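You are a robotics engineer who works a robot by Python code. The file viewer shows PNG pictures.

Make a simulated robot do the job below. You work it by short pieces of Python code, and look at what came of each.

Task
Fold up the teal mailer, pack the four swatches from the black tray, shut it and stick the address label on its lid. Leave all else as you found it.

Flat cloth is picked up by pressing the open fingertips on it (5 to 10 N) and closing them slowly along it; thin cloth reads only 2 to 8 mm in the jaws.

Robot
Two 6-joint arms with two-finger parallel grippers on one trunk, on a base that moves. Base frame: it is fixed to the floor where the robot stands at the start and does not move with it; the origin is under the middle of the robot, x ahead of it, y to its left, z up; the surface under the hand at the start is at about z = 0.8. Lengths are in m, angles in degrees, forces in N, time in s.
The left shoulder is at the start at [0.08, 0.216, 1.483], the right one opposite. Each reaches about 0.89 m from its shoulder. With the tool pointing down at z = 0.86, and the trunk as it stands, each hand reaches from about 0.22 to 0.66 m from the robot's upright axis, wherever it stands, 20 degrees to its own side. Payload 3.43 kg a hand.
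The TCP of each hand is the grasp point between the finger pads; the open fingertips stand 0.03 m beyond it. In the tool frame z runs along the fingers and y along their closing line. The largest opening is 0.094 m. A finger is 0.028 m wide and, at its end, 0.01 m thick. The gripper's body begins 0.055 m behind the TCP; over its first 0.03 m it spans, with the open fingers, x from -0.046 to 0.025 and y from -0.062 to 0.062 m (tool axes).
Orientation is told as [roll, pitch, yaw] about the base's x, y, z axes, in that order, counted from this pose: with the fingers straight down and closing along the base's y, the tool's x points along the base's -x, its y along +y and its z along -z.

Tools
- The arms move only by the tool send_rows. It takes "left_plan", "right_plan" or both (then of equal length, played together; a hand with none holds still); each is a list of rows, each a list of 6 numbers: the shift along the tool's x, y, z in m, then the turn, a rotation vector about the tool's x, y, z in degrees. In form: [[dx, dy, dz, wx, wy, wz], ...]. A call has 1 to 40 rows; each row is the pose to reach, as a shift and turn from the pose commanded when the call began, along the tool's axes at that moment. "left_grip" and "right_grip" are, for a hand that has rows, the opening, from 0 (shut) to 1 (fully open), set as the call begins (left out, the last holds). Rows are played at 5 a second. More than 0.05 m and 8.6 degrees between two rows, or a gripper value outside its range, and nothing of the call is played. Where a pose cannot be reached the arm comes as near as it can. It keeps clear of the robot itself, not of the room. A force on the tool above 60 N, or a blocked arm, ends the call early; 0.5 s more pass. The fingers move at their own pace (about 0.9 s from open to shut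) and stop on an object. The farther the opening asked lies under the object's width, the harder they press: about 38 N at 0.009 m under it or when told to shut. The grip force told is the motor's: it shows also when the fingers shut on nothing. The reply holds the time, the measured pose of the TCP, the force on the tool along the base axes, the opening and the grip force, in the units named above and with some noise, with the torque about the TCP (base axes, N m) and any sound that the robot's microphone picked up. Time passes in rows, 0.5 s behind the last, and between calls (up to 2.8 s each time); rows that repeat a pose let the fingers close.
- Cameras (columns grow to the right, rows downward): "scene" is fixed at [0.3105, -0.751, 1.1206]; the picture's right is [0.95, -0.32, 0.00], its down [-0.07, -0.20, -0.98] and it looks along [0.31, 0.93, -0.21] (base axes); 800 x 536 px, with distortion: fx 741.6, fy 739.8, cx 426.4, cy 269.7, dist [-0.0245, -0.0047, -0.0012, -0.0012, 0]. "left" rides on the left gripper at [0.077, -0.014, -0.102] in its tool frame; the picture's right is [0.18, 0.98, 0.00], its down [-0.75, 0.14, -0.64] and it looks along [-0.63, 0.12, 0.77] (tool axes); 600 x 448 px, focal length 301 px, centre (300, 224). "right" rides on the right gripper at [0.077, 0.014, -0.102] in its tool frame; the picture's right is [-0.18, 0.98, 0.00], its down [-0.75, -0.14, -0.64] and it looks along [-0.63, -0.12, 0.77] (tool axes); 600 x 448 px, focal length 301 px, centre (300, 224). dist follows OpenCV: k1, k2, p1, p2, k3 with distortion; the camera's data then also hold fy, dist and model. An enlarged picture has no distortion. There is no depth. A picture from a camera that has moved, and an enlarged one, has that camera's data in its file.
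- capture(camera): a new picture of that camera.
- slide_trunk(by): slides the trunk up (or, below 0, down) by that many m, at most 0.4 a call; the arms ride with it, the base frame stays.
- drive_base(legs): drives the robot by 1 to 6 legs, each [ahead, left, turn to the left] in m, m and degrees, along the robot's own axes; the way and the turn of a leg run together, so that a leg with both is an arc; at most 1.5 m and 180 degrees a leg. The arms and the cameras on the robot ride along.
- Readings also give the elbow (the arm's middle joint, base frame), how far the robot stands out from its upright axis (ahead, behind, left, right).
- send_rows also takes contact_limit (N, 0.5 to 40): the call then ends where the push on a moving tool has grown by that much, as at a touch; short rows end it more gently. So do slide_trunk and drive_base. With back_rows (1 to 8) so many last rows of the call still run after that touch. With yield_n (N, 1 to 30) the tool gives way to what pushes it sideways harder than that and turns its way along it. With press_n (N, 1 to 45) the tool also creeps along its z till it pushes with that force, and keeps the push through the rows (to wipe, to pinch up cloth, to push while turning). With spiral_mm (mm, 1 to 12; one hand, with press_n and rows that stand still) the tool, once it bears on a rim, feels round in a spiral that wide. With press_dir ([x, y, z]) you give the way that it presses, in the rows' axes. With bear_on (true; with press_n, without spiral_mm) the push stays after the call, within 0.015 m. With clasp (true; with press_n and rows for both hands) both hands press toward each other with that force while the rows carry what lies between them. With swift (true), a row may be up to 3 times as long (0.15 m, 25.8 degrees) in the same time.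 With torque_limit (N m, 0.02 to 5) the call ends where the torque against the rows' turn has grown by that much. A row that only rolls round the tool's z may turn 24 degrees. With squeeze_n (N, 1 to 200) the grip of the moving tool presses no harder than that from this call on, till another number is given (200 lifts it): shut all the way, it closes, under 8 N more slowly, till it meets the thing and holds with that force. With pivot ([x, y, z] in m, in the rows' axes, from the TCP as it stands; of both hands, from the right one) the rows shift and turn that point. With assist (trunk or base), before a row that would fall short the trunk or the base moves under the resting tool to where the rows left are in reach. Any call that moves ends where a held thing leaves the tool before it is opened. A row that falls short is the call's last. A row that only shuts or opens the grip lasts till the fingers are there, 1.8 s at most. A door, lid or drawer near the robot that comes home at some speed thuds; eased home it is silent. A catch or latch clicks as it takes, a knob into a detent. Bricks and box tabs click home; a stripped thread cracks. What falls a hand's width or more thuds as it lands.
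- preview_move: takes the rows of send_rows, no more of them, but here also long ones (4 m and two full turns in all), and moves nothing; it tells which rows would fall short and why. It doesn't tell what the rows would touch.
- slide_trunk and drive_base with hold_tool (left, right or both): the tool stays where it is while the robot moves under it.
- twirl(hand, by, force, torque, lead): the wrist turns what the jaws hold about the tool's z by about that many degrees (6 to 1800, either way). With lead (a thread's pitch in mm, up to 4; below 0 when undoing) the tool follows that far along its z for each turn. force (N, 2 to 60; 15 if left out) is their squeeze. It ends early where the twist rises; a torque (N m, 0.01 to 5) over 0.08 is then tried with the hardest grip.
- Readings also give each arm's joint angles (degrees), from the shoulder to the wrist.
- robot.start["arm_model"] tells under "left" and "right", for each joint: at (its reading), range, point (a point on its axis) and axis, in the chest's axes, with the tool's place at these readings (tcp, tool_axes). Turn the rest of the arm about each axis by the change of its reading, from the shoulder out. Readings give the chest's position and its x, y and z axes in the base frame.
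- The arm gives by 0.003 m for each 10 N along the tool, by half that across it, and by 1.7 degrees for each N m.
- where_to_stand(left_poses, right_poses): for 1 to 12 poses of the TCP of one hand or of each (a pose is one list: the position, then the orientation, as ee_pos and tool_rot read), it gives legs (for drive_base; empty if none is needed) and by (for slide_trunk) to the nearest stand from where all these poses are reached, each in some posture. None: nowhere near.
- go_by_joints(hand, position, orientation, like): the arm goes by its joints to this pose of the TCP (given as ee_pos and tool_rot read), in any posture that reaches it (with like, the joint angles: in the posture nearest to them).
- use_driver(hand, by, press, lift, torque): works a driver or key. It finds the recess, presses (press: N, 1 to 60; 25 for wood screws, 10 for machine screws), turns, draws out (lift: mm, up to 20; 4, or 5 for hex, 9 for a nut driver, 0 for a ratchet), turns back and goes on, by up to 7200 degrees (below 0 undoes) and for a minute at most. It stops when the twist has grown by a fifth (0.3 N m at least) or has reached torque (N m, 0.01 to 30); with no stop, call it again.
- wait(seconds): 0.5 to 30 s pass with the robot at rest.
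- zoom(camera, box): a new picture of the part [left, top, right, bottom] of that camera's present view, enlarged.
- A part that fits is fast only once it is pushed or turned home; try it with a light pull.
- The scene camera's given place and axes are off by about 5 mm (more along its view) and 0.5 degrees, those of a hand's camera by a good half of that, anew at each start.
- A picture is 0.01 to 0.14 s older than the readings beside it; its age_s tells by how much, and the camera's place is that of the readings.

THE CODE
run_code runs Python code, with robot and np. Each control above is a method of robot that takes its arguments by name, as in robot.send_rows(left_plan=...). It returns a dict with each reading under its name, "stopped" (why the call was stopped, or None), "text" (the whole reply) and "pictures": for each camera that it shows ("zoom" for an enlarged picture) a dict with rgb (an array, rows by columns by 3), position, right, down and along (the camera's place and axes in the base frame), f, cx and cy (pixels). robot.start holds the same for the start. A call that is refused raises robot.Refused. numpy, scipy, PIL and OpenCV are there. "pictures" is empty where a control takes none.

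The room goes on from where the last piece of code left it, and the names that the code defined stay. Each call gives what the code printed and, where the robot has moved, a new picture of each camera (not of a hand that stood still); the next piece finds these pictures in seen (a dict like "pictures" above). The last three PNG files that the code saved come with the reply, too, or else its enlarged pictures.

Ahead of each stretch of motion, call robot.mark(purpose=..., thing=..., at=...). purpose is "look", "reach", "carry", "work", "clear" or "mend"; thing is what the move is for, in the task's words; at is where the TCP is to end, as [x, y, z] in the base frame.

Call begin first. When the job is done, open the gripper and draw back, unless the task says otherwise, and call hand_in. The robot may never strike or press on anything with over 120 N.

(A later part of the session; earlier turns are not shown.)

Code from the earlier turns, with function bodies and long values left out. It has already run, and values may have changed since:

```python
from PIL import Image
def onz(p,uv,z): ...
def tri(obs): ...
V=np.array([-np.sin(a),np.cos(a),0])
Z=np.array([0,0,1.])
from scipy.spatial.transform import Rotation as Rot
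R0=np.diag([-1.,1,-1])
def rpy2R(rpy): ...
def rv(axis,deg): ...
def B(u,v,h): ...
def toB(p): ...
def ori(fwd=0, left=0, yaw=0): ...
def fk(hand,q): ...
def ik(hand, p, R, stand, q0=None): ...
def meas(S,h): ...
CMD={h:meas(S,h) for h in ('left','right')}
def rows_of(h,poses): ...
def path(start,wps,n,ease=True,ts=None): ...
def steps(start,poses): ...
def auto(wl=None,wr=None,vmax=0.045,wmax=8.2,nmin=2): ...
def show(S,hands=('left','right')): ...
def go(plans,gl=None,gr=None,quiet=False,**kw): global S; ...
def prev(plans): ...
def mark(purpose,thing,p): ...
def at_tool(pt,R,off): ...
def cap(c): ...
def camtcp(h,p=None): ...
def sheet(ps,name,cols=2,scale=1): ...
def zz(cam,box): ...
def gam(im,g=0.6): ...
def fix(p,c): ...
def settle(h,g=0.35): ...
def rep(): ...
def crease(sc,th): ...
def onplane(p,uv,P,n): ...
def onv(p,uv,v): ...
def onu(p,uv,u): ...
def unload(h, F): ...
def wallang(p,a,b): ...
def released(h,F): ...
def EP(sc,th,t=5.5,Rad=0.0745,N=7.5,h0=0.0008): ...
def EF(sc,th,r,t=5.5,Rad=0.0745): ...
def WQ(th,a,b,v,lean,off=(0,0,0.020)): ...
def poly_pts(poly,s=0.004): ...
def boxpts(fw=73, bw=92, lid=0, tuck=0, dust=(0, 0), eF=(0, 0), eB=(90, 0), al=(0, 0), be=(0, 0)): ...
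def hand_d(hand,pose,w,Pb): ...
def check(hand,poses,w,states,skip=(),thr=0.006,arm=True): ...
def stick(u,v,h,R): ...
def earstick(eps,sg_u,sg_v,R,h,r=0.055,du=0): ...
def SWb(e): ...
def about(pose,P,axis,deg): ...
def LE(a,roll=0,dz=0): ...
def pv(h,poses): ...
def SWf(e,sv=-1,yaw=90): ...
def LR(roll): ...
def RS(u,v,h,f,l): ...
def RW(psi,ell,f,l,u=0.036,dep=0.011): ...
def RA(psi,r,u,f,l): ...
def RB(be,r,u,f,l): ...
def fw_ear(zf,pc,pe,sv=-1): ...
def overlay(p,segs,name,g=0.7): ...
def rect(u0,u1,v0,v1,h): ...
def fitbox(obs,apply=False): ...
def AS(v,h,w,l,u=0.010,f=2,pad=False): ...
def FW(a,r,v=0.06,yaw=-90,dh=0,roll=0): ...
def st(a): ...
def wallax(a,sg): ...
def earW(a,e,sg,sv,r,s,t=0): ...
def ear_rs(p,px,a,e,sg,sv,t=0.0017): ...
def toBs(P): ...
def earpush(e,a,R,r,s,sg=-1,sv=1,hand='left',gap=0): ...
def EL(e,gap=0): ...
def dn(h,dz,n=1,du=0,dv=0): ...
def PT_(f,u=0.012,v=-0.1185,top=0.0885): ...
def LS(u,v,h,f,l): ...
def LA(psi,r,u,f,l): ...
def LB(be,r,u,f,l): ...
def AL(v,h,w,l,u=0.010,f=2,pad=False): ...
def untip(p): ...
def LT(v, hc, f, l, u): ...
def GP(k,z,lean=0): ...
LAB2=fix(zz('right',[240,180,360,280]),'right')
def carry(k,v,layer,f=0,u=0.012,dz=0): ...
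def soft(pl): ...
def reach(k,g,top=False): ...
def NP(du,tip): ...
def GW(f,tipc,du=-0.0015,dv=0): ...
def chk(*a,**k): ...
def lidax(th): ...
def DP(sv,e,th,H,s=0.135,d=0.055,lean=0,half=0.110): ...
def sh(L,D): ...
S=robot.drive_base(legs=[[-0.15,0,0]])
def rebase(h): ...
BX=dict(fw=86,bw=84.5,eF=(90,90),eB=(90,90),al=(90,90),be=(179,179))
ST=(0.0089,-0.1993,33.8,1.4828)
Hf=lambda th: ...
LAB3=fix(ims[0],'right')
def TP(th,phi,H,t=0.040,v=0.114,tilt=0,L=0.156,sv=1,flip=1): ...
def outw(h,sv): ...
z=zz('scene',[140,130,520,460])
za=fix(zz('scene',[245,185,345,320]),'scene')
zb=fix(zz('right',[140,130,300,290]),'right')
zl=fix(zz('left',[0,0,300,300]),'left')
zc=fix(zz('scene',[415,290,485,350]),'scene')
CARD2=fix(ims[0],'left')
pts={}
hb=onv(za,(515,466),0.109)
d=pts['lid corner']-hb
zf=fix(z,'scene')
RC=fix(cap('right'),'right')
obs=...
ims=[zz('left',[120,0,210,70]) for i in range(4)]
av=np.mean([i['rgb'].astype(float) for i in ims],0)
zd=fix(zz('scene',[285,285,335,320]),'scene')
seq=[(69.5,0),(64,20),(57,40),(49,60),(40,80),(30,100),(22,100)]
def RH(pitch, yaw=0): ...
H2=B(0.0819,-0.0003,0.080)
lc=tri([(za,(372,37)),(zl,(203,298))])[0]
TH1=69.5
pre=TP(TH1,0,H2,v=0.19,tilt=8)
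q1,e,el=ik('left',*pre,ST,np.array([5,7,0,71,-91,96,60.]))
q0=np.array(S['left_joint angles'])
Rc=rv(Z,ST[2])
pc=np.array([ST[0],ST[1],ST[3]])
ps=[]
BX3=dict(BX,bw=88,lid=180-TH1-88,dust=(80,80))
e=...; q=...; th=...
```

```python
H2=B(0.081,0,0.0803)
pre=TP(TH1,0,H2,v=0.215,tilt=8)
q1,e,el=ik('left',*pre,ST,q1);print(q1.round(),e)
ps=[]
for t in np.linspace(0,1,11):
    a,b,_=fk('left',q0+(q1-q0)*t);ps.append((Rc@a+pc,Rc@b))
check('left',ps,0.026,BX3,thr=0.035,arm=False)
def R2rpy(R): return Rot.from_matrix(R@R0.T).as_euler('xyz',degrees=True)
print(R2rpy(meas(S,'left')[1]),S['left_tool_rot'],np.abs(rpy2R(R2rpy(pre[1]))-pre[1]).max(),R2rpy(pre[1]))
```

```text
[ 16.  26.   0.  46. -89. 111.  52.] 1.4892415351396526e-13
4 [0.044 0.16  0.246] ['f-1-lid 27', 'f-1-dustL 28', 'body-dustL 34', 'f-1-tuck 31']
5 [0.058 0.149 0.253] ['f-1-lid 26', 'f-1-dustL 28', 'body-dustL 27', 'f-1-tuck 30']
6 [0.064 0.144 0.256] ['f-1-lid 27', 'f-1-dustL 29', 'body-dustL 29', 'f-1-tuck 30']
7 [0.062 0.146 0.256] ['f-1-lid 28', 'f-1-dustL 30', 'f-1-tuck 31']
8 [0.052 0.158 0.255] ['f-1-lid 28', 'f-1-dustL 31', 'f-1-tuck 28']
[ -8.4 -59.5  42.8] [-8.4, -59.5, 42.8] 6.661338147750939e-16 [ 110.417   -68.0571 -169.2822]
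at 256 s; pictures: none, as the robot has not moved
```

```python
mark('reach','tuck flap of the mailer',TP(TH1,0,H2,v=0.116,tilt=8)[0])
S=robot.go_by_joints(hand='left',position=[float(x) for x in pre[0]],orientation=[float(x) for x in R2rpy(pre[1])],like=[float(x) for x in q1])
CMD['left']=pre;show(S,['left']);print(S['left_joint angles'],toB(camtcp('left')))
zl=fix(zz('left',[150,60,450,285]),'left');Image.fromarray(gam(zl['rgb'],0.6)).save('z1.png')
z=zz('scene',[200,110,480,330]);Image.fromarray(gam(z['rgb'],0.7)).save('z2.png')
```

```text
left tcp [0.0121 0.2137 0.2629] cmd [0.0124 0.215  0.2639] dR 0.1 F [-0.9 -1.   0.2] T [-0.03  0.02  0.02] w 0.0262 g 0.1
t 261.0 stopped: None ['stops so far: 3, the hardest at 87 N']
[15.9, 25.1, 0.0, 46.9, -88.8, 111.2, 53.0] [0.0127 0.2138 0.2635]
at 261 s; pictures: scene, left, z1.png, z2.png
```

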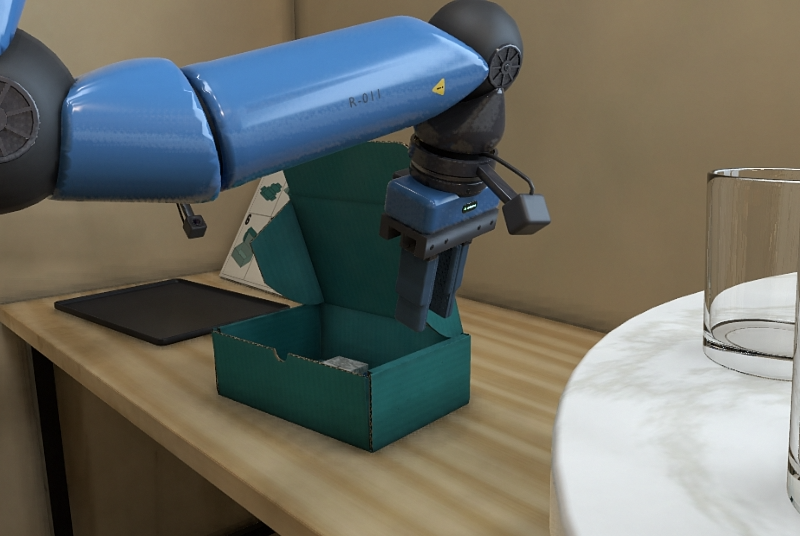

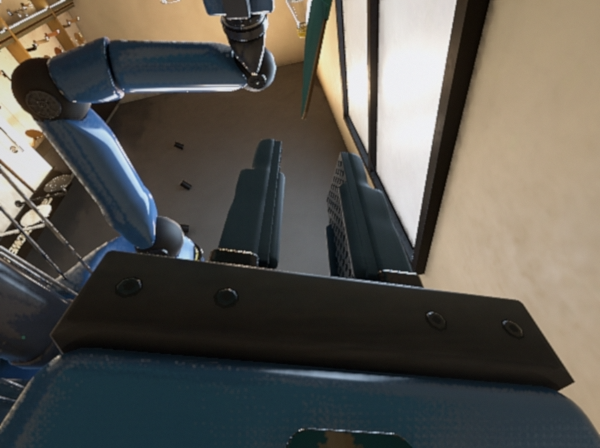

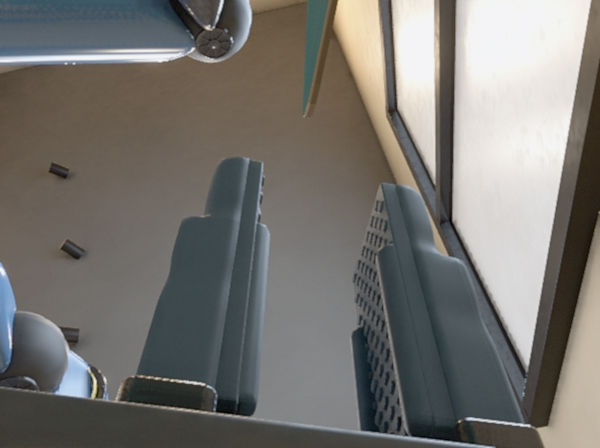

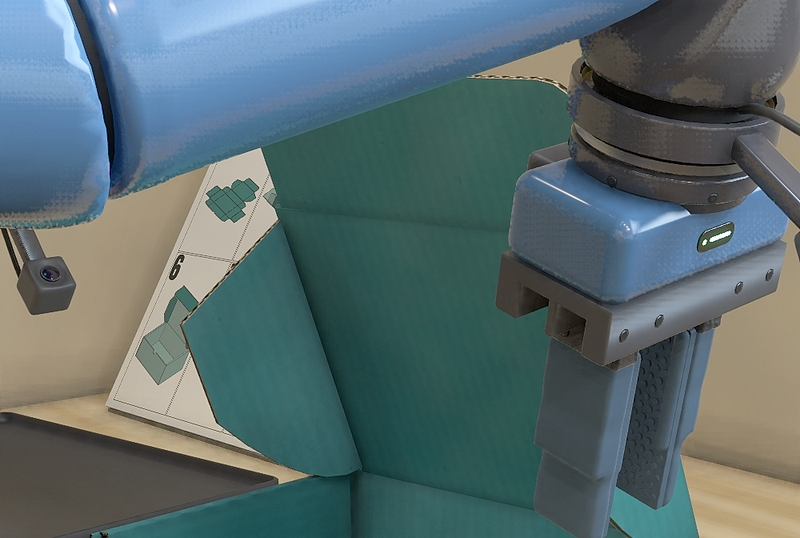

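```python
zt=fix(zz('left',[260,0,380,130]),'left');Image.fromarray(gam(zt['rgb'],0.6)).save('z1.png')
a,n=lidax(TH1)
def lid_sn(P): q=P-H2;return np.array([q@a,q@n,q@V]).round(4)
for px,v in (((309,116),0.087),((318,70),0.1035),((332,2),0.104)):
    p_,px_=(zl,px) if px[1]>2 else (zl,px)
    print(px,lid_sn(onplane(zl,px,B(0,v,0),V)))
print('scene: lid corner',lid_sn(lc))
zf=fix(z,'scene');print('tuck top edge on lid plane',lid_sn(onplane(zf,(500,76),H2,n)),'tuck side',lid_sn(onplane(zf,(263,150),H2+n*0.0017,n)),lid_sn(onplane(zf,(276,207),H2+n*0.0017,n)))
```

```text
(309, 116) [ 0.2243 -0.0028  0.087 ]
(318, 70) [ 0.1985 -0.001   0.1035]
(332, 2) [ 0.1766 -0.0008  0.104 ]
scene: lid corner [ 0.1529 -0.0005  0.11  ]
tuck top edge on lid plane [ 0.2264 -0.     -0.0643] tuck side [0.1853 0.0017 0.1007] [0.1549 0.0017 0.1053]
at 261 s; pictures: z1.png
```

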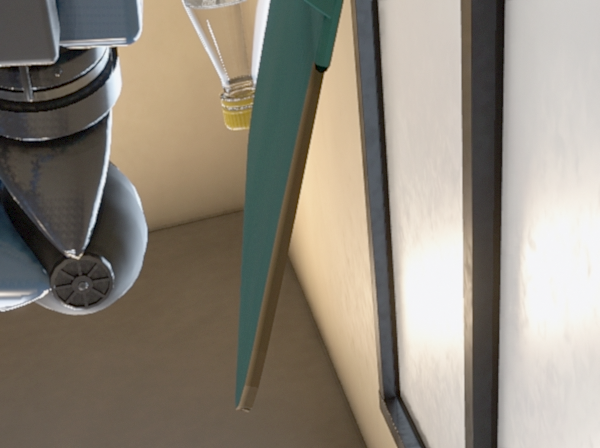

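```python
print('crease',lid_sn(onplane(zt,(319,69),B(0,0.104,0),V)),'tip',lid_sn(onplane(zt,(245,408),B(0,0.087,0),V)))
print(settle('left',0.8))
LL=0.155;TH1=69.9
def TQ(th,ph,v=0.116,H=None): return TP(th,ph,H2 if H is None else H,t=0.040,v=v,tilt=8,L=LL)
g=TQ(TH1,0);pl=path(CMD['left'],[g],6);r=pv('left',pl);print(r)
if r=='ok':
    go({'left':pl});print(settle('left',0.7),toB(g[0]))
    go({'left':[g]*4},gl=0)
    zt=fix(zz('left',[240,0,400,200]),'left');Image.fromarray(gam(zt['rgb'],0.6)).save('z1.png')
```

```text
crease [ 0.1546 -0.0012  0.104 ] tip [ 0.2245 -0.0025  0.087 ]
[0.0124 0.2137 0.2632]
ok
left tcp [0.0136 0.1171 0.2646] cmd [0.014  0.116  0.2634] dR 0.3 F [ 0.1 -0.2  0.2] T [ 0.02 -0.04  0.  ] w 0.0262 g 0.0
t 262.7 stopped: None ["left joints allow a turn about the tool's z of: [220.0, -110.0]", 'stops so far: 3, the hardest at 87 N']
[0.0141 0.116  0.2646] [0.014  0.116  0.2634]
left tcp [0.0145 0.1178 0.2634] cmd [0.014  0.116  0.2634] dR 0.3 F [ 1.6 -0.4 -0.1] T [ 0.   -0.04 -0.06] w 0.0019 g 38.0
t 264.0 stopped: None ['left_mean force: [0.71, -0.28, 0.21]', 'right_mean force: [0.34, -0.38, -0.04]', "left joints allow a turn about the tool's z of: [220.0, -110.0]", 'stops so far: 3, the hardest at 87 N']
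at 264 s; pictures: scene, left, z1.png
```

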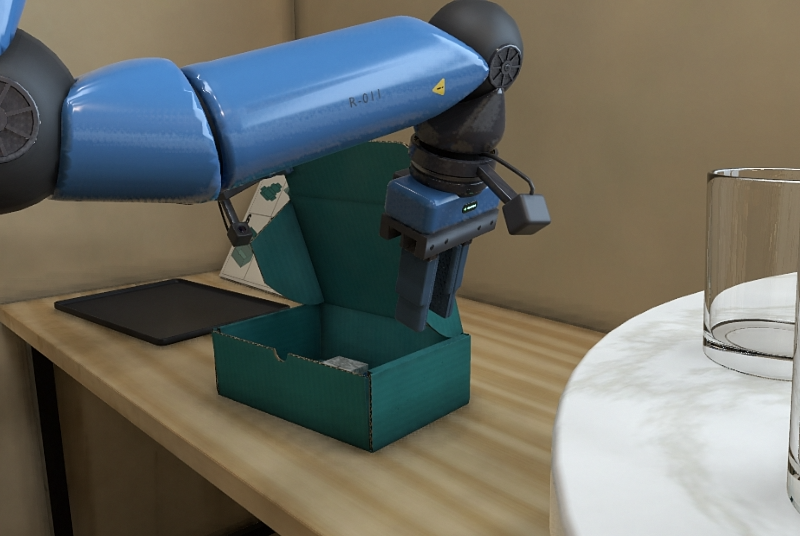

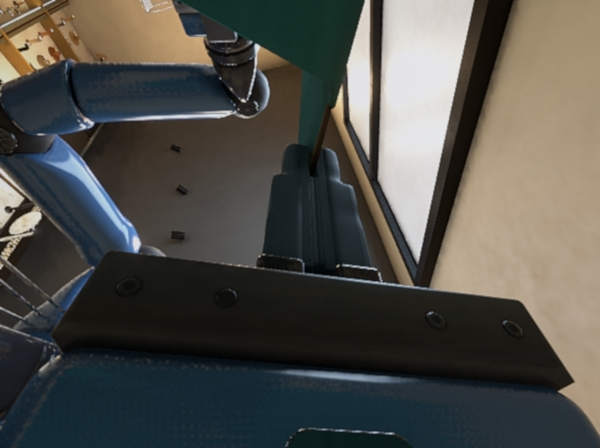

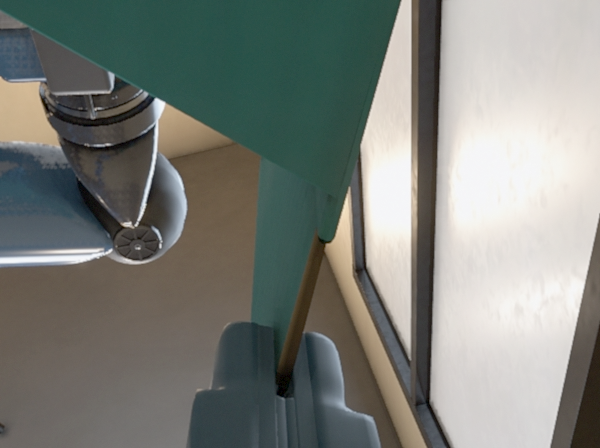

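```python
def sweep(a0,a1,n): return [TQ(a0[0]+(a1[0]-a0[0])*t,a0[1]+(a1[1]-a0[1])*t) for t in np.linspace(0,1,n+1)[1:]]
pl=sweep((TH1,0),(50,30),8)+sweep((50,30),(36,88),10)
r=pv('left',pl);print(r,steps(CMD['left'],pl))
if r=='ok':
    mark('work','tuck flap of the mailer',pl[-1][0])
    go({'left':pl},contact_limit=18)
    z=zz('scene',[170,200,490,460]);Image.fromarray(gam(z['rgb'],0.7)).save('z2.png')
    Image.fromarray(gam(cap('right')['rgb'],0.7)).save('z1.png')
```

```text
ok (np.float64(0.011079837910840485), np.float64(7.20000000000002))
left tcp [-0.0685  0.1172  0.1388] cmd [-0.069   0.116   0.1399] dR 0.6 F [ 1.5 -0.8  0.1] T [0.13 0.26 0.08] w 0.0019 g 38.4
t 271.0 stopped: None ["left joints allow a turn about the tool's z of: [90.0, -250.0]", 'stops so far: 3, the hardest at 87 N']
at 271 s; pictures: scene, left, z2.png, z1.png
```

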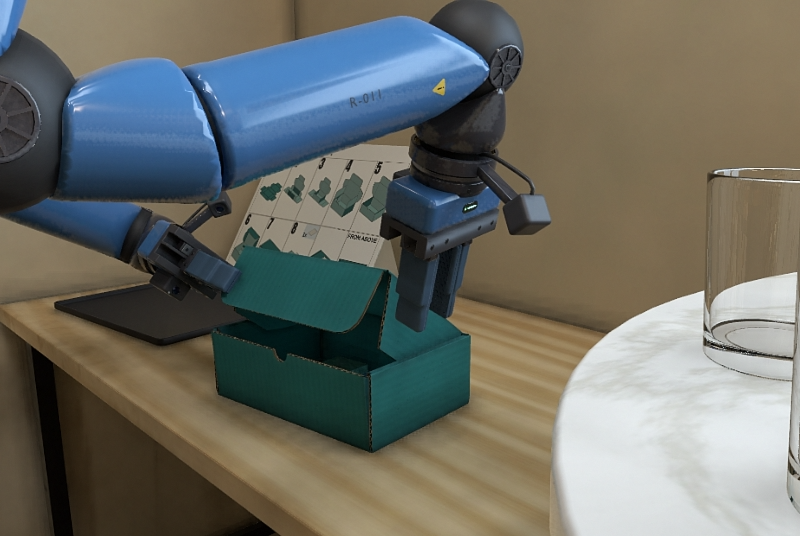

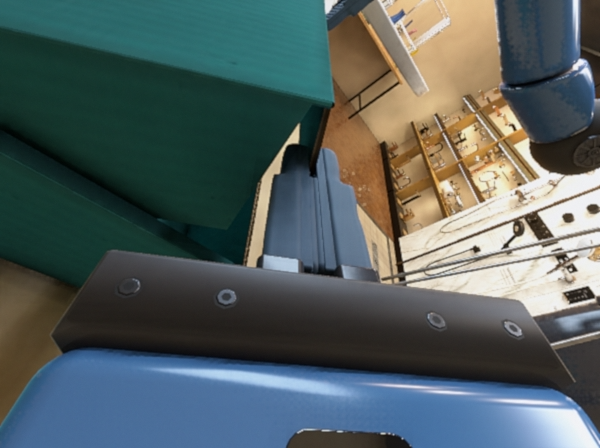

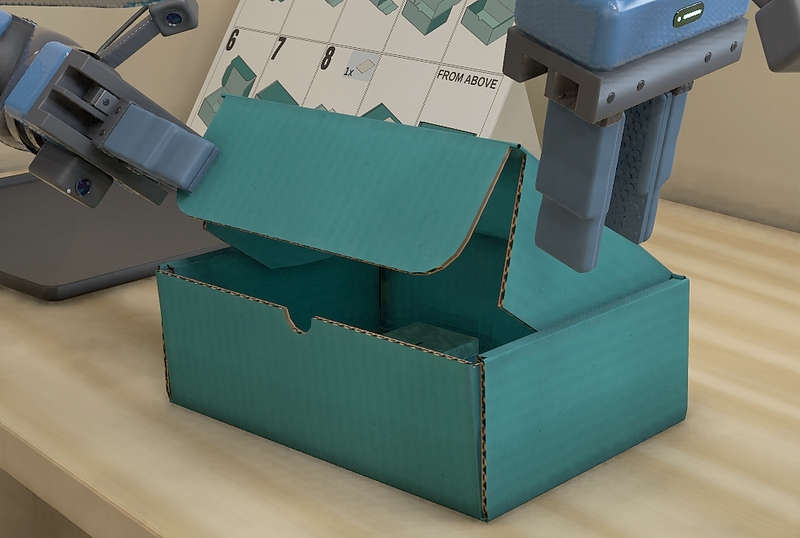

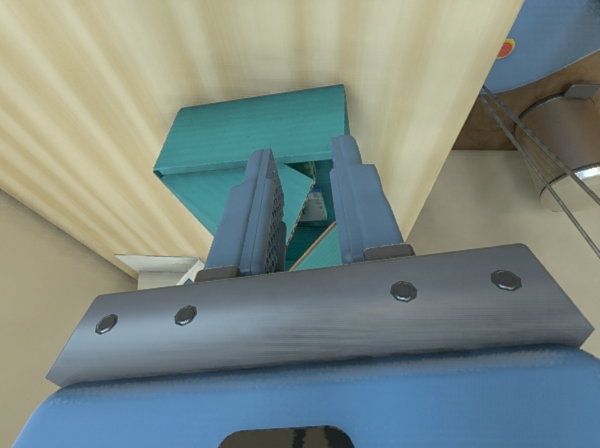

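```python
zf=fix(z,'scene');print('front wall top',onv(zf,(477,363),-0.117),'bottom',onv(zf,(487,520),-0.121),'crease R',onv(zf,(512,148),-0.104))
pl=sweep((36,88),(28,100),4);print(pv('left',pl))
go({'left':pl,'right':[CMD['right']]*4},gr=0,contact_limit=12)
z=zz('scene',[290,260,430,400]);Image.fromarray(gam(z['rgb'],0.7)).save('z2.png')
zr=fix(zz('right',[300,130,400,260]),'right');zl=fix(zz('left',[200,80,380,270]),'left');sheet([gam(zr['rgb'],0.7),gam(zl['rgb'],0.55)],'z1.png')
```

```text
front wall top [-0.08   -0.117   0.0783] bottom [-0.0795 -0.121   0.002 ] crease R [-0.04  -0.104  0.17 ]
ok
left tcp [-0.0687  0.1185  0.1151] cmd [-0.0682  0.116   0.115 ] dR 0.8 F [ 1.1 -0.6 -0.6] T [0.14 0.27 0.11] w 0.0019 g 38.2
right tcp [-0.0734 -0.1849  0.1713] cmd [-0.0727 -0.1843  0.17  ] dR 0.2 F [-0.  -0.2 -0.7] T [-0.05  0.02 -0.01] w 0.0002 g 27.4
t 272.9 stopped: None ["left joints allow a turn about the tool's z of: [60.0, -270.0]", "right joints allow a turn about the tool's z of: [270.0, -70.0]", 'stops so far: 3, the hardest at 87 N']
at 273 s; pictures: scene, right, left, z2.png, z1.png
```

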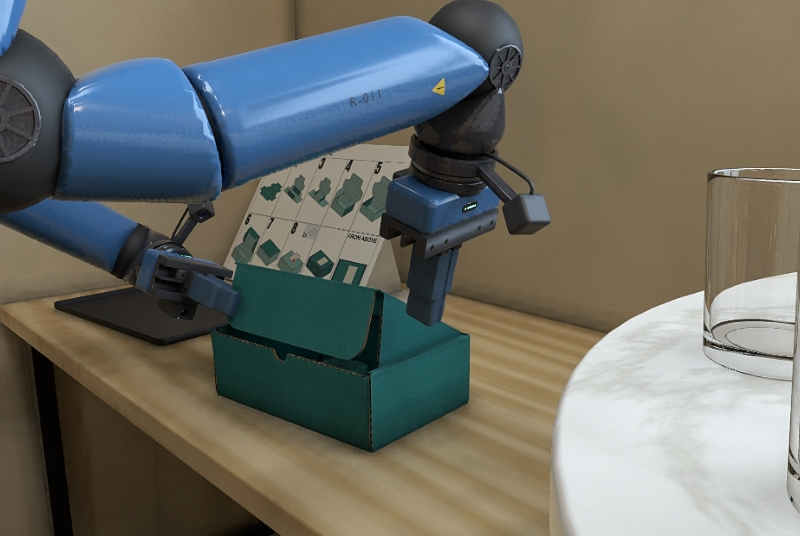

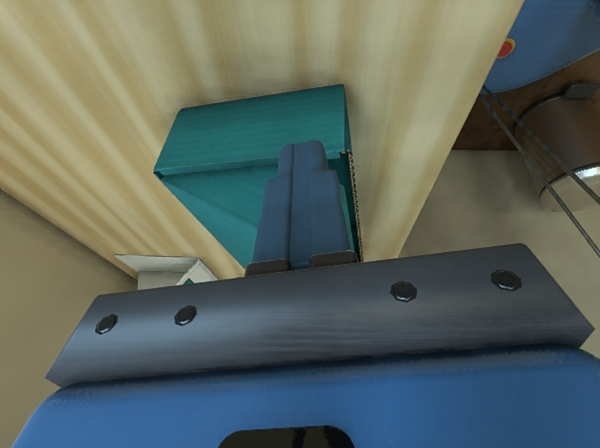

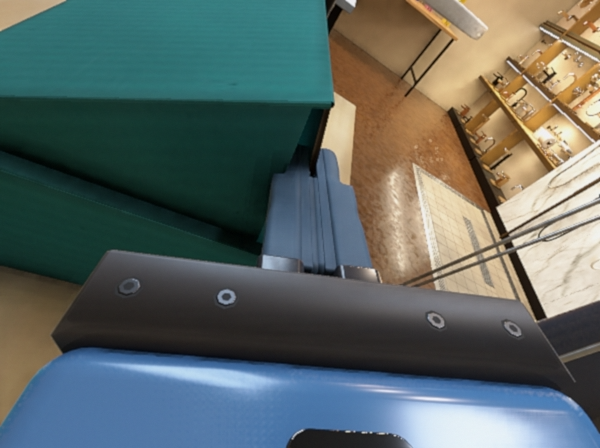

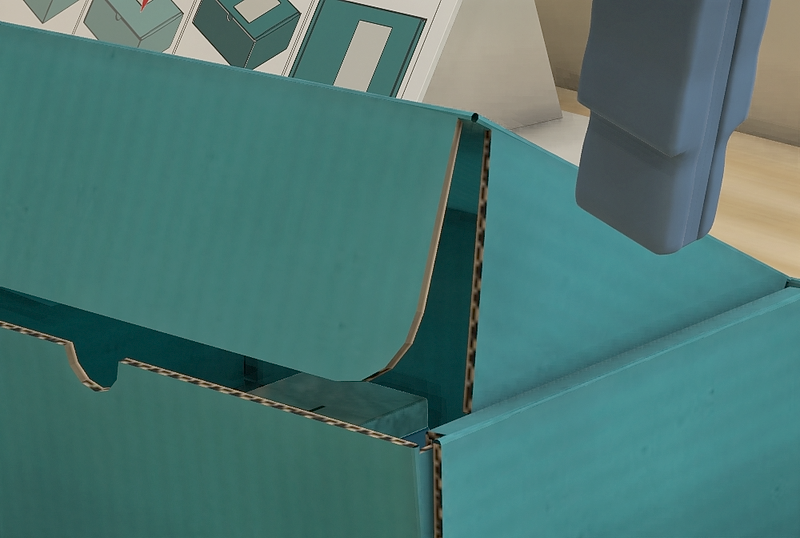

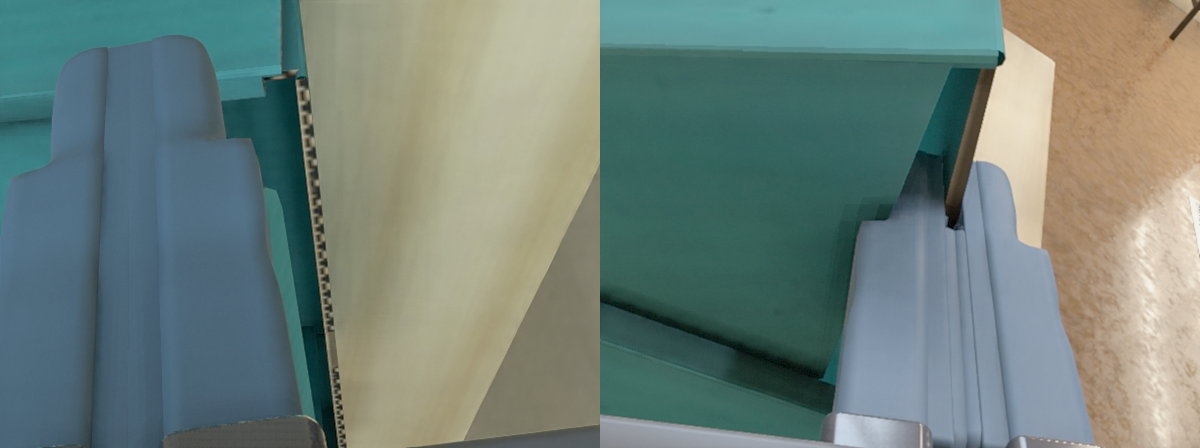

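```python
zf=fix(z,'scene')
X,r=tri([(zr,(277,190)),(zf,(345,381))]);print('tip',toB(X),r[0])
print('tip edge',[toB(onz(zr,px,0.8+toB(X)[2])) for px in ((280,200),(313,400))],'wall top inner',[toB(onz(zr,px,0.8795)) for px in ((297,100),(331,400))])
NE=[0,0.01,0.03]
def LP(th,s=0.125,v=-0.02,up=0,R=None,H=None):
    a,n=lidax(th);R=ori(22,0,90) if R is None else R
    return at_tool((H2 if H is None else H)+a*s-n*(0.0017+up)+V*v,R,NE)
pl=sweep((28,100),(22.8,98.5),4)
wr=[(B(-0.06,-0.15,0.2),ori(13,12,90)),LP(22.8,v=-0.05,up=0.025),LP(22.8,up=0.008)]
pr=path(CMD['right'],wr,7);pl+=[pl[-1]]*3
prev({'left':pl,'right':pr});print(steps(CMD['right'],pr))
check('right',pr,0,dict(BX,bw=89,lid=180-28-89,dust=(90,90),tuck=100),thr=0.008)
check('left',pl[3:4],0.003,dict(BX,fw=86,bw=89,lid=180-22.8-89,dust=(90,90),tuck=98.5),skip=('tuck',),thr=0.005,arm=False)
```

```text
tip [-0.0782 -0.0882  0.0872] 0.0011966509151633083
tip edge [array([-0.0783, -0.0862,  0.0872]), array([-0.0791,  0.0185,  0.0872])] wall top inner [array([-0.0843, -0.1113,  0.0795]), array([-0.0842,  0.0341,  0.0795])]
every row is in reach
(np.float64(0.036918978552689774), np.float64(4.837277679031515))
6 [-0.032 -0.02   0.169] ['f+1-lid 0', 'f-1-lid 7']
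0 [-0.072  0.116  0.102] ['f-1-dustL 2', 'f-1-outerL 2', 'f-1-innerL 4']
at 273 s; pictures: scene
```

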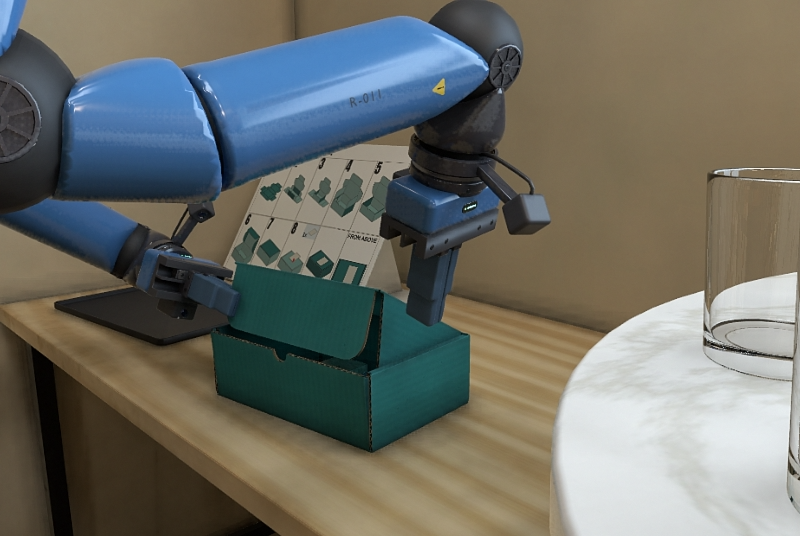

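```python
pl=sweep((28,100),(22.8,97.5),4)
go({'left':pl},contact_limit=8)
if not S['stopped']:
    pr=path(CMD['right'],wr[:2]+[LP(22.8,up=0.007)],7)+[LP(22.8,up=0.003),LP(22.8,up=0.0005)]
    mark('reach','lid of the mailer',pr[-1][0])
    go({'right':pr});show(S,['left'])
z=zz('scene',[190,250,450,420]);Image.fromarray(gam(z['rgb'],0.7)).save('z2.png')
```

```text
left tcp [-0.0742  0.1173  0.101 ] cmd [-0.0724  0.116   0.1018] dR 0.8 F [0.8 2.8 1. ] T [0.17 0.18 0.  ] w 0.0019 g 38.2
t 274.1 stopped: None ["left joints allow a turn about the tool's z of: [60.0, -280.0]", 'stops so far: 3, the hardest at 87 N']
right tcp [-0.0361 -0.0202  0.1641] cmd [-0.0353 -0.02    0.1623] dR 0.3 F [-1.1 -0.2 -0.1] T [ 0.03 -0.02 -0.02] w 0.0002 g 27.7
t 276.3 stopped: None ["right joints allow a turn about the tool's z of: [240.0, -100.0]", 'stops so far: 3, the hardest at 87 N']
left tcp [-0.0742  0.117   0.101 ] cmd [-0.0724  0.116   0.1018] dR 0.7 F [0.4 0.4 1. ] T [0.05 0.17 0.06] w 0.0019 g 37.9
t 276.3 stopped: None ["right joints allow a turn about the tool's z of: [240.0, -100.0]", 'stops so far: 3, the hardest at 87 N']
at 276 s; pictures: scene, right, left, z2.png
```

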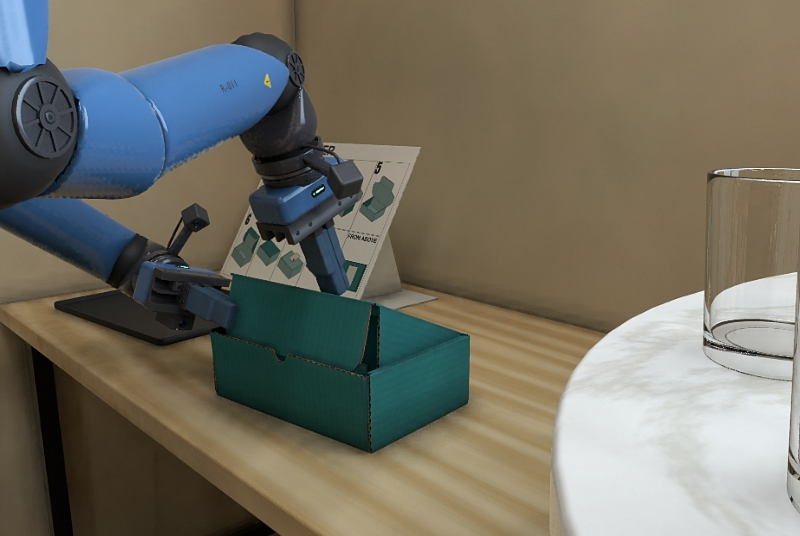

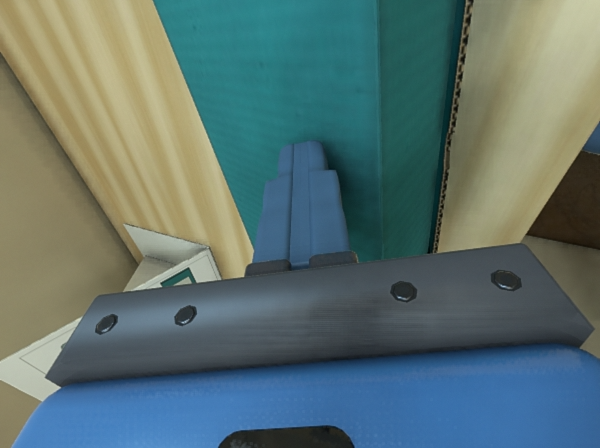

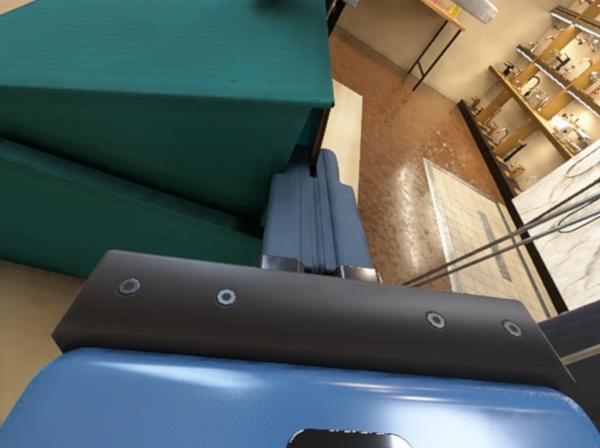

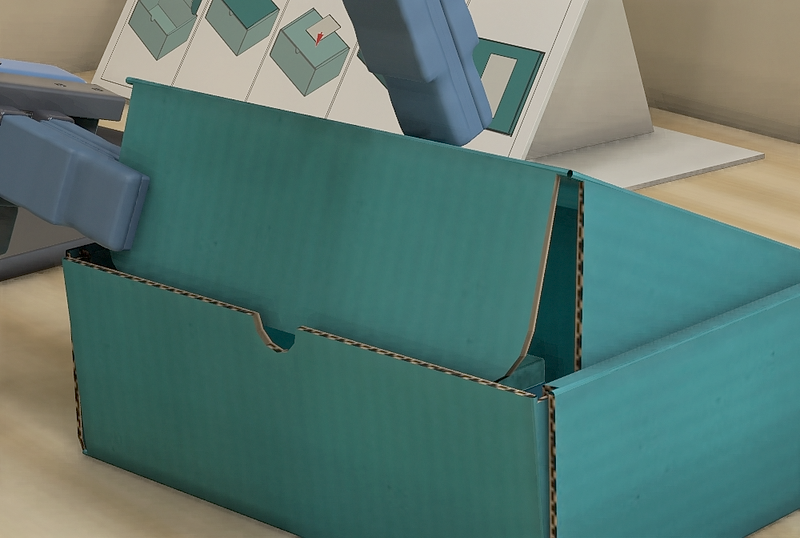

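```python
mark('work','lid of the mailer',LP(0)[0])
go({'right':[LP(22.0),LP(21.0)]});show(S,['left'])
p,R=CMD['left'];a2,n2=lidax(22.8-97.5);p1=p-n2*0.0025
pl=[(p1,R)]*3+path((p1,R),[(p1-R[:,2]*0.035,R),(p1-R[:,2]*0.06+Z*0.012,R)],5)
pr=[LP(21.0)]*2+[LP(20.5)]*6
r=robot.preview_move(left_plan=rows_of('left',pl),right_plan=rows_of('right',pr))['text'];print(r)
if r.startswith('every') and S['right_force'][2]<14:
    mark('clear','tuck flap of the mailer',pl[-1][0])
    go({'left':pl,'right':pr},gl=0.010)
z=zz('scene',[190,250,450,420]);Image.fromarray(gam(z['rgb'],0.7)).save('z2.png')
```

```text
right tcp [-0.0365 -0.019   0.1612] cmd [-0.0371 -0.02    0.1582] dR 0.2 F [ 0.3 -2.2  4.2] T [-0.02 -0.06  0.04] w 0.0002 g 27.5
t 277.0 stopped: None ["right joints allow a turn about the tool's z of: [240.0, -100.0]", 'stops so far: 3, the hardest at 87 N']
left tcp [-0.0723  0.1166  0.1021] cmd [-0.0724  0.116   0.1018] dR 0.8 F [0.1 1.3 0.5] T [0.08 0.2  0.05] w 0.0019 g 38.0
t 277.0 stopped: None ["right joints allow a turn about the tool's z of: [240.0, -100.0]", 'stops so far: 3, the hardest at 87 N']
every row is in reach
left tcp [-0.0728  0.1771  0.1212] cmd [-0.0727  0.1754  0.1225] dR 0.4 F [ 0.7 -0.3  0. ] T [ 0.01 -0.01 -0.01] w 0.0097 g 0.0
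right tcp [-0.0375 -0.0201  0.1603] cmd [-0.0375 -0.02    0.1572] dR 0.2 F [-0.1 -0.8  3.9] T [-0.01  0.01  0.03] w 0.0002 g 27.2
t 279.7 stopped: None ["left joints allow a turn about the tool's z of: [60.0, -280.0]", "right joints allow a turn about the tool's z of: [240.0, -100.0]", 'stops so far: 3, the hardest at 87 N']
at 280 s; pictures: scene, right, left, z2.png
```

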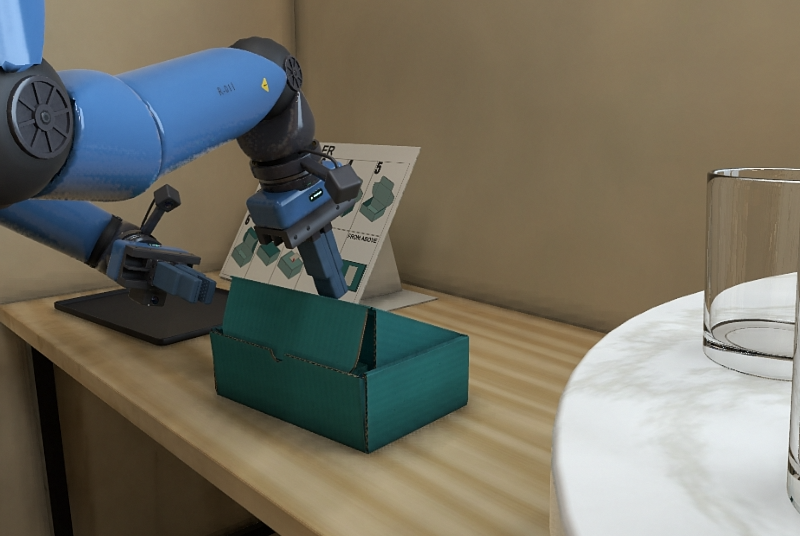

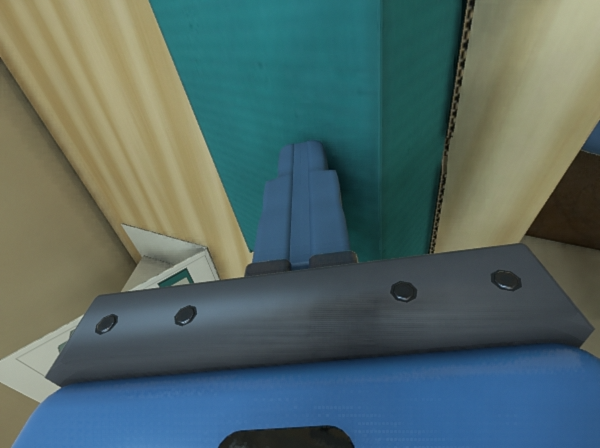

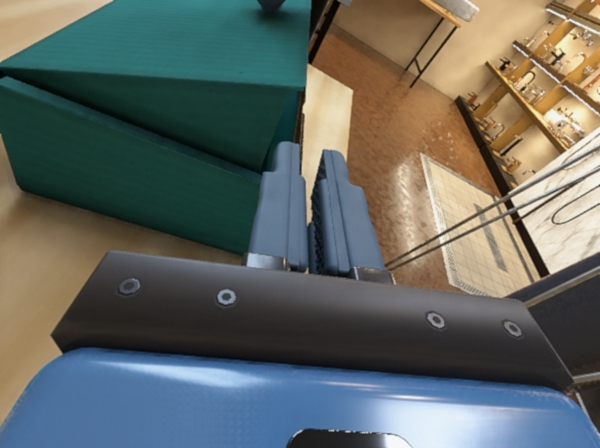

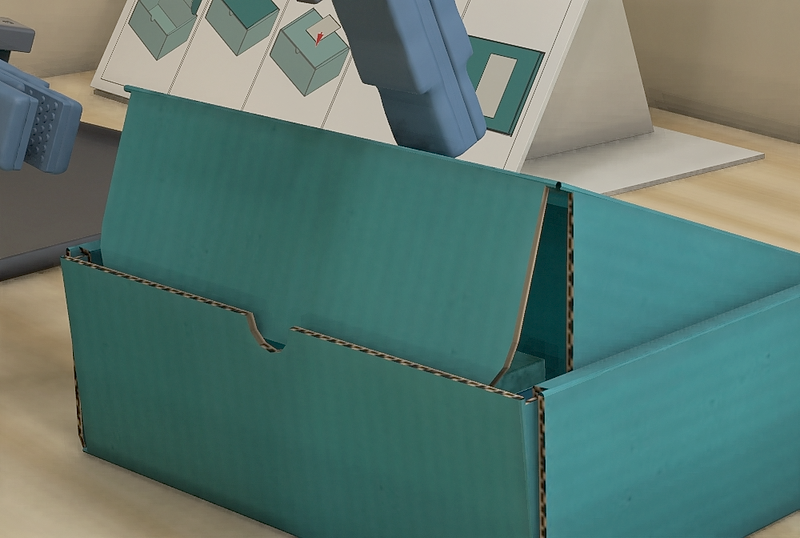

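```python
pr=[LP(t) for t in (17,13.5,10,7,4.5,2.5,1,-0.3,-1.5,-2.6)]
mark('work','lid of the mailer',pr[-1][0])
go({'right':pr},contact_limit=18)
z=zz('scene',[190,290,490,470]);Image.fromarray(gam(z['rgb'],0.7)).save('z2.png')
Image.fromarray(gam(cap('left')['rgb'],0.7)).save('z1.png')
```

```text
right tcp [-0.0462 -0.0177  0.111 ] cmd [-0.0459 -0.02    0.1079] dR 0.2 F [-0.1 -0.3  2.3] T [0.03 0.01 0.03] w 0.0002 g 27.3
t 282.4 stopped: None ["right joints allow a turn about the tool's z of: [230.0, -100.0]", 'stops so far: 3, the hardest at 87 N']
at 282 s; pictures: scene, right, z2.png, z1.png
```

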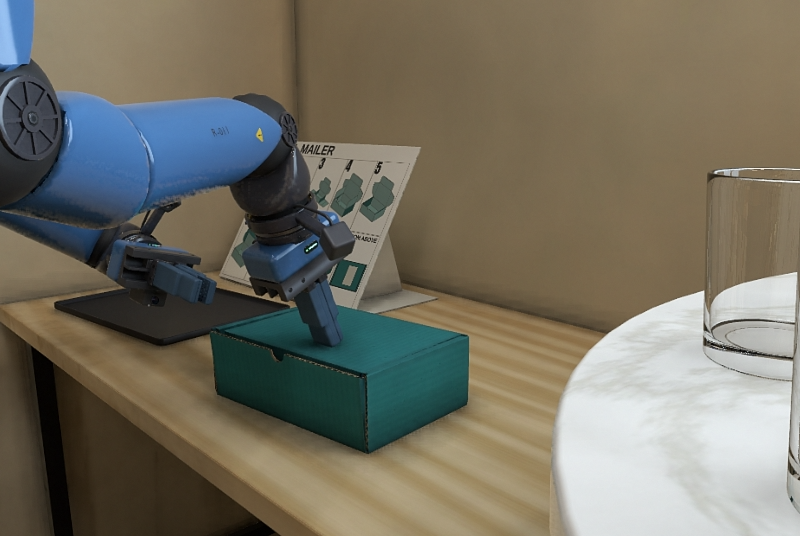

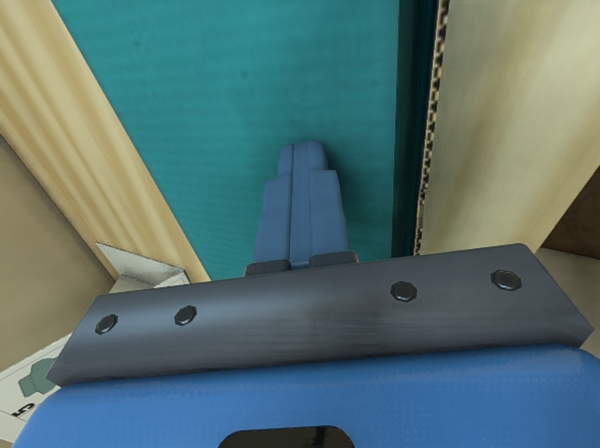

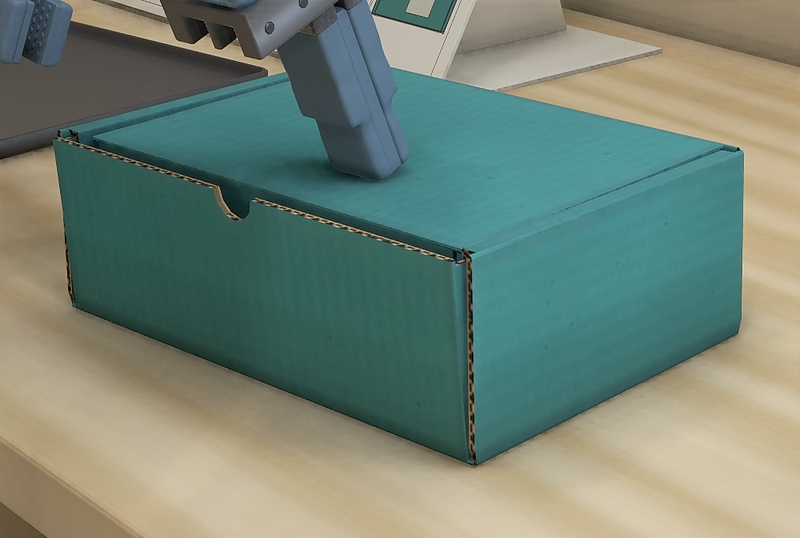

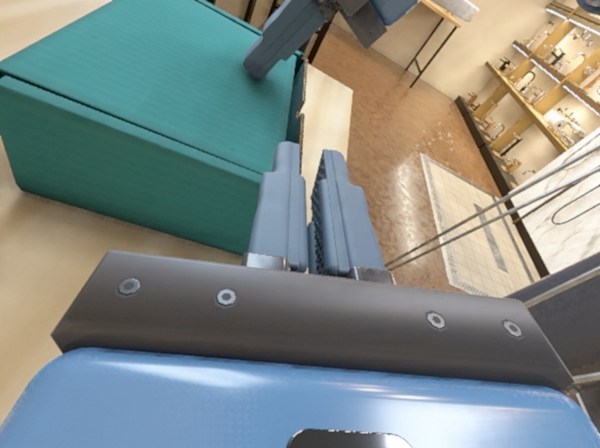

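```python
p,R=CMD['right']
X,r=tri([(LAB3,(461,320)),(LAB2,(234,395))])
for h in (0.074,0.0772): print(h,[toB(onz(LAB3,px,0.8+h)).round(3)[:2] for px in [(106,334),(365,281),(461,320),(258,360)]])
vw=(B(0.09,-0.275,0.125),RH(42,-9))
wr=[(p+Z*0.03,R),(B(-0.02,-0.12,0.155),ori(30,0,88)),vw]
pr=auto(wr=wr)['right'];r=pv('right',pr);print(r,len(pr))
BXC=dict(BX,fw=84,bw=87,lid=93,dust=(90,90),tuck=88)
q,e,el=ik('right',*vw,ST,np.array(S['right_joint angles']));print(q.round(),e)
print(ik('right',*vw,(ST[0],ST[1],ST[2],ST[3]-0.12),q)[0].round())
if chk('right',pr[1:],0.03,BXC,thr=0.008) and r=='ok':
    mark('reach','address label',B(0.2,-0.3,0.075))
    go({'right':pr},gr=0.03)
    z=zz('scene',[190,290,490,470]);Image.fromarray(gam(z['rgb'],0.7)).save('z2.png')
```

```text
0.074 [array([ 0.208, -0.345]), array([ 0.22, -0.27]), array([ 0.349, -0.294]), array([ 0.334, -0.369])]
0.0772 [array([ 0.19 , -0.334]), array([ 0.201, -0.262]), array([ 0.324, -0.285]), array([ 0.31 , -0.356])]
ok 11
[ 16.   5.   0.  81.   7. -38. -99.] 6.148554532808254e-14
[ 16.   4.   0. 103.   5. -59. -96.]
right tcp [ 0.0899 -0.2735  0.1266] cmd [ 0.09  -0.275  0.125] dR 0.3 F [-0.1  0.1 -0.2] T [ 0.03  0.01 -0.01] w 0.0303 g 0.1
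t 285.0 stopped: None ["right joints allow a turn about the tool's z of: [270.0, -70.0]", 'stops so far: 3, the hardest at 87 N']
at 285 s; pictures: scene, right, z2.png
```

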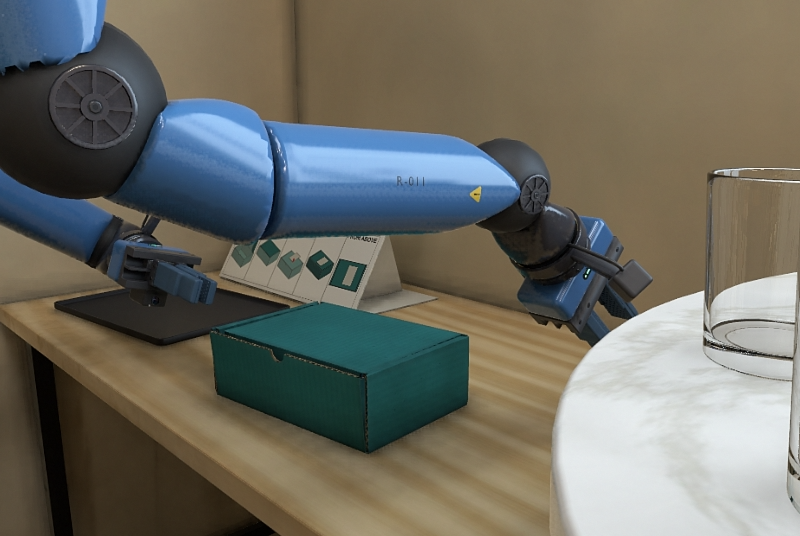

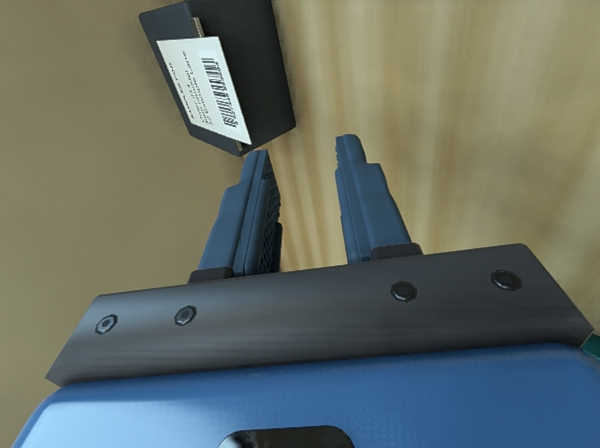

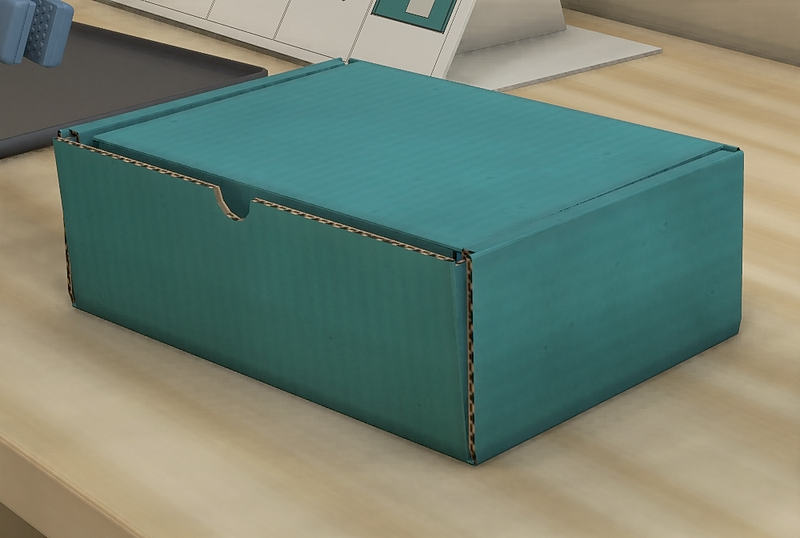

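```python
ims=[zz('right',[125,0,305,165]) for i in range(3)];LAB4=fix(ims[0],'right');av=np.mean([i['rgb'].astype(float) for i in ims],0);Image.fromarray(gam(av.astype(np.uint8),0.7)).save('z1.png')
ims=[zz('scene',[322,252,376,298]) for i in range(4)];av=np.mean([i['rgb'].astype(float) for i in ims],0);Image.fromarray(av.astype(np.uint8)).save('z2.png')
Image.fromarray(CARD2['rgb']).save('z3.png')
```

```text
at 285 s; pictures: z1.png, z2.png, z3.png
```

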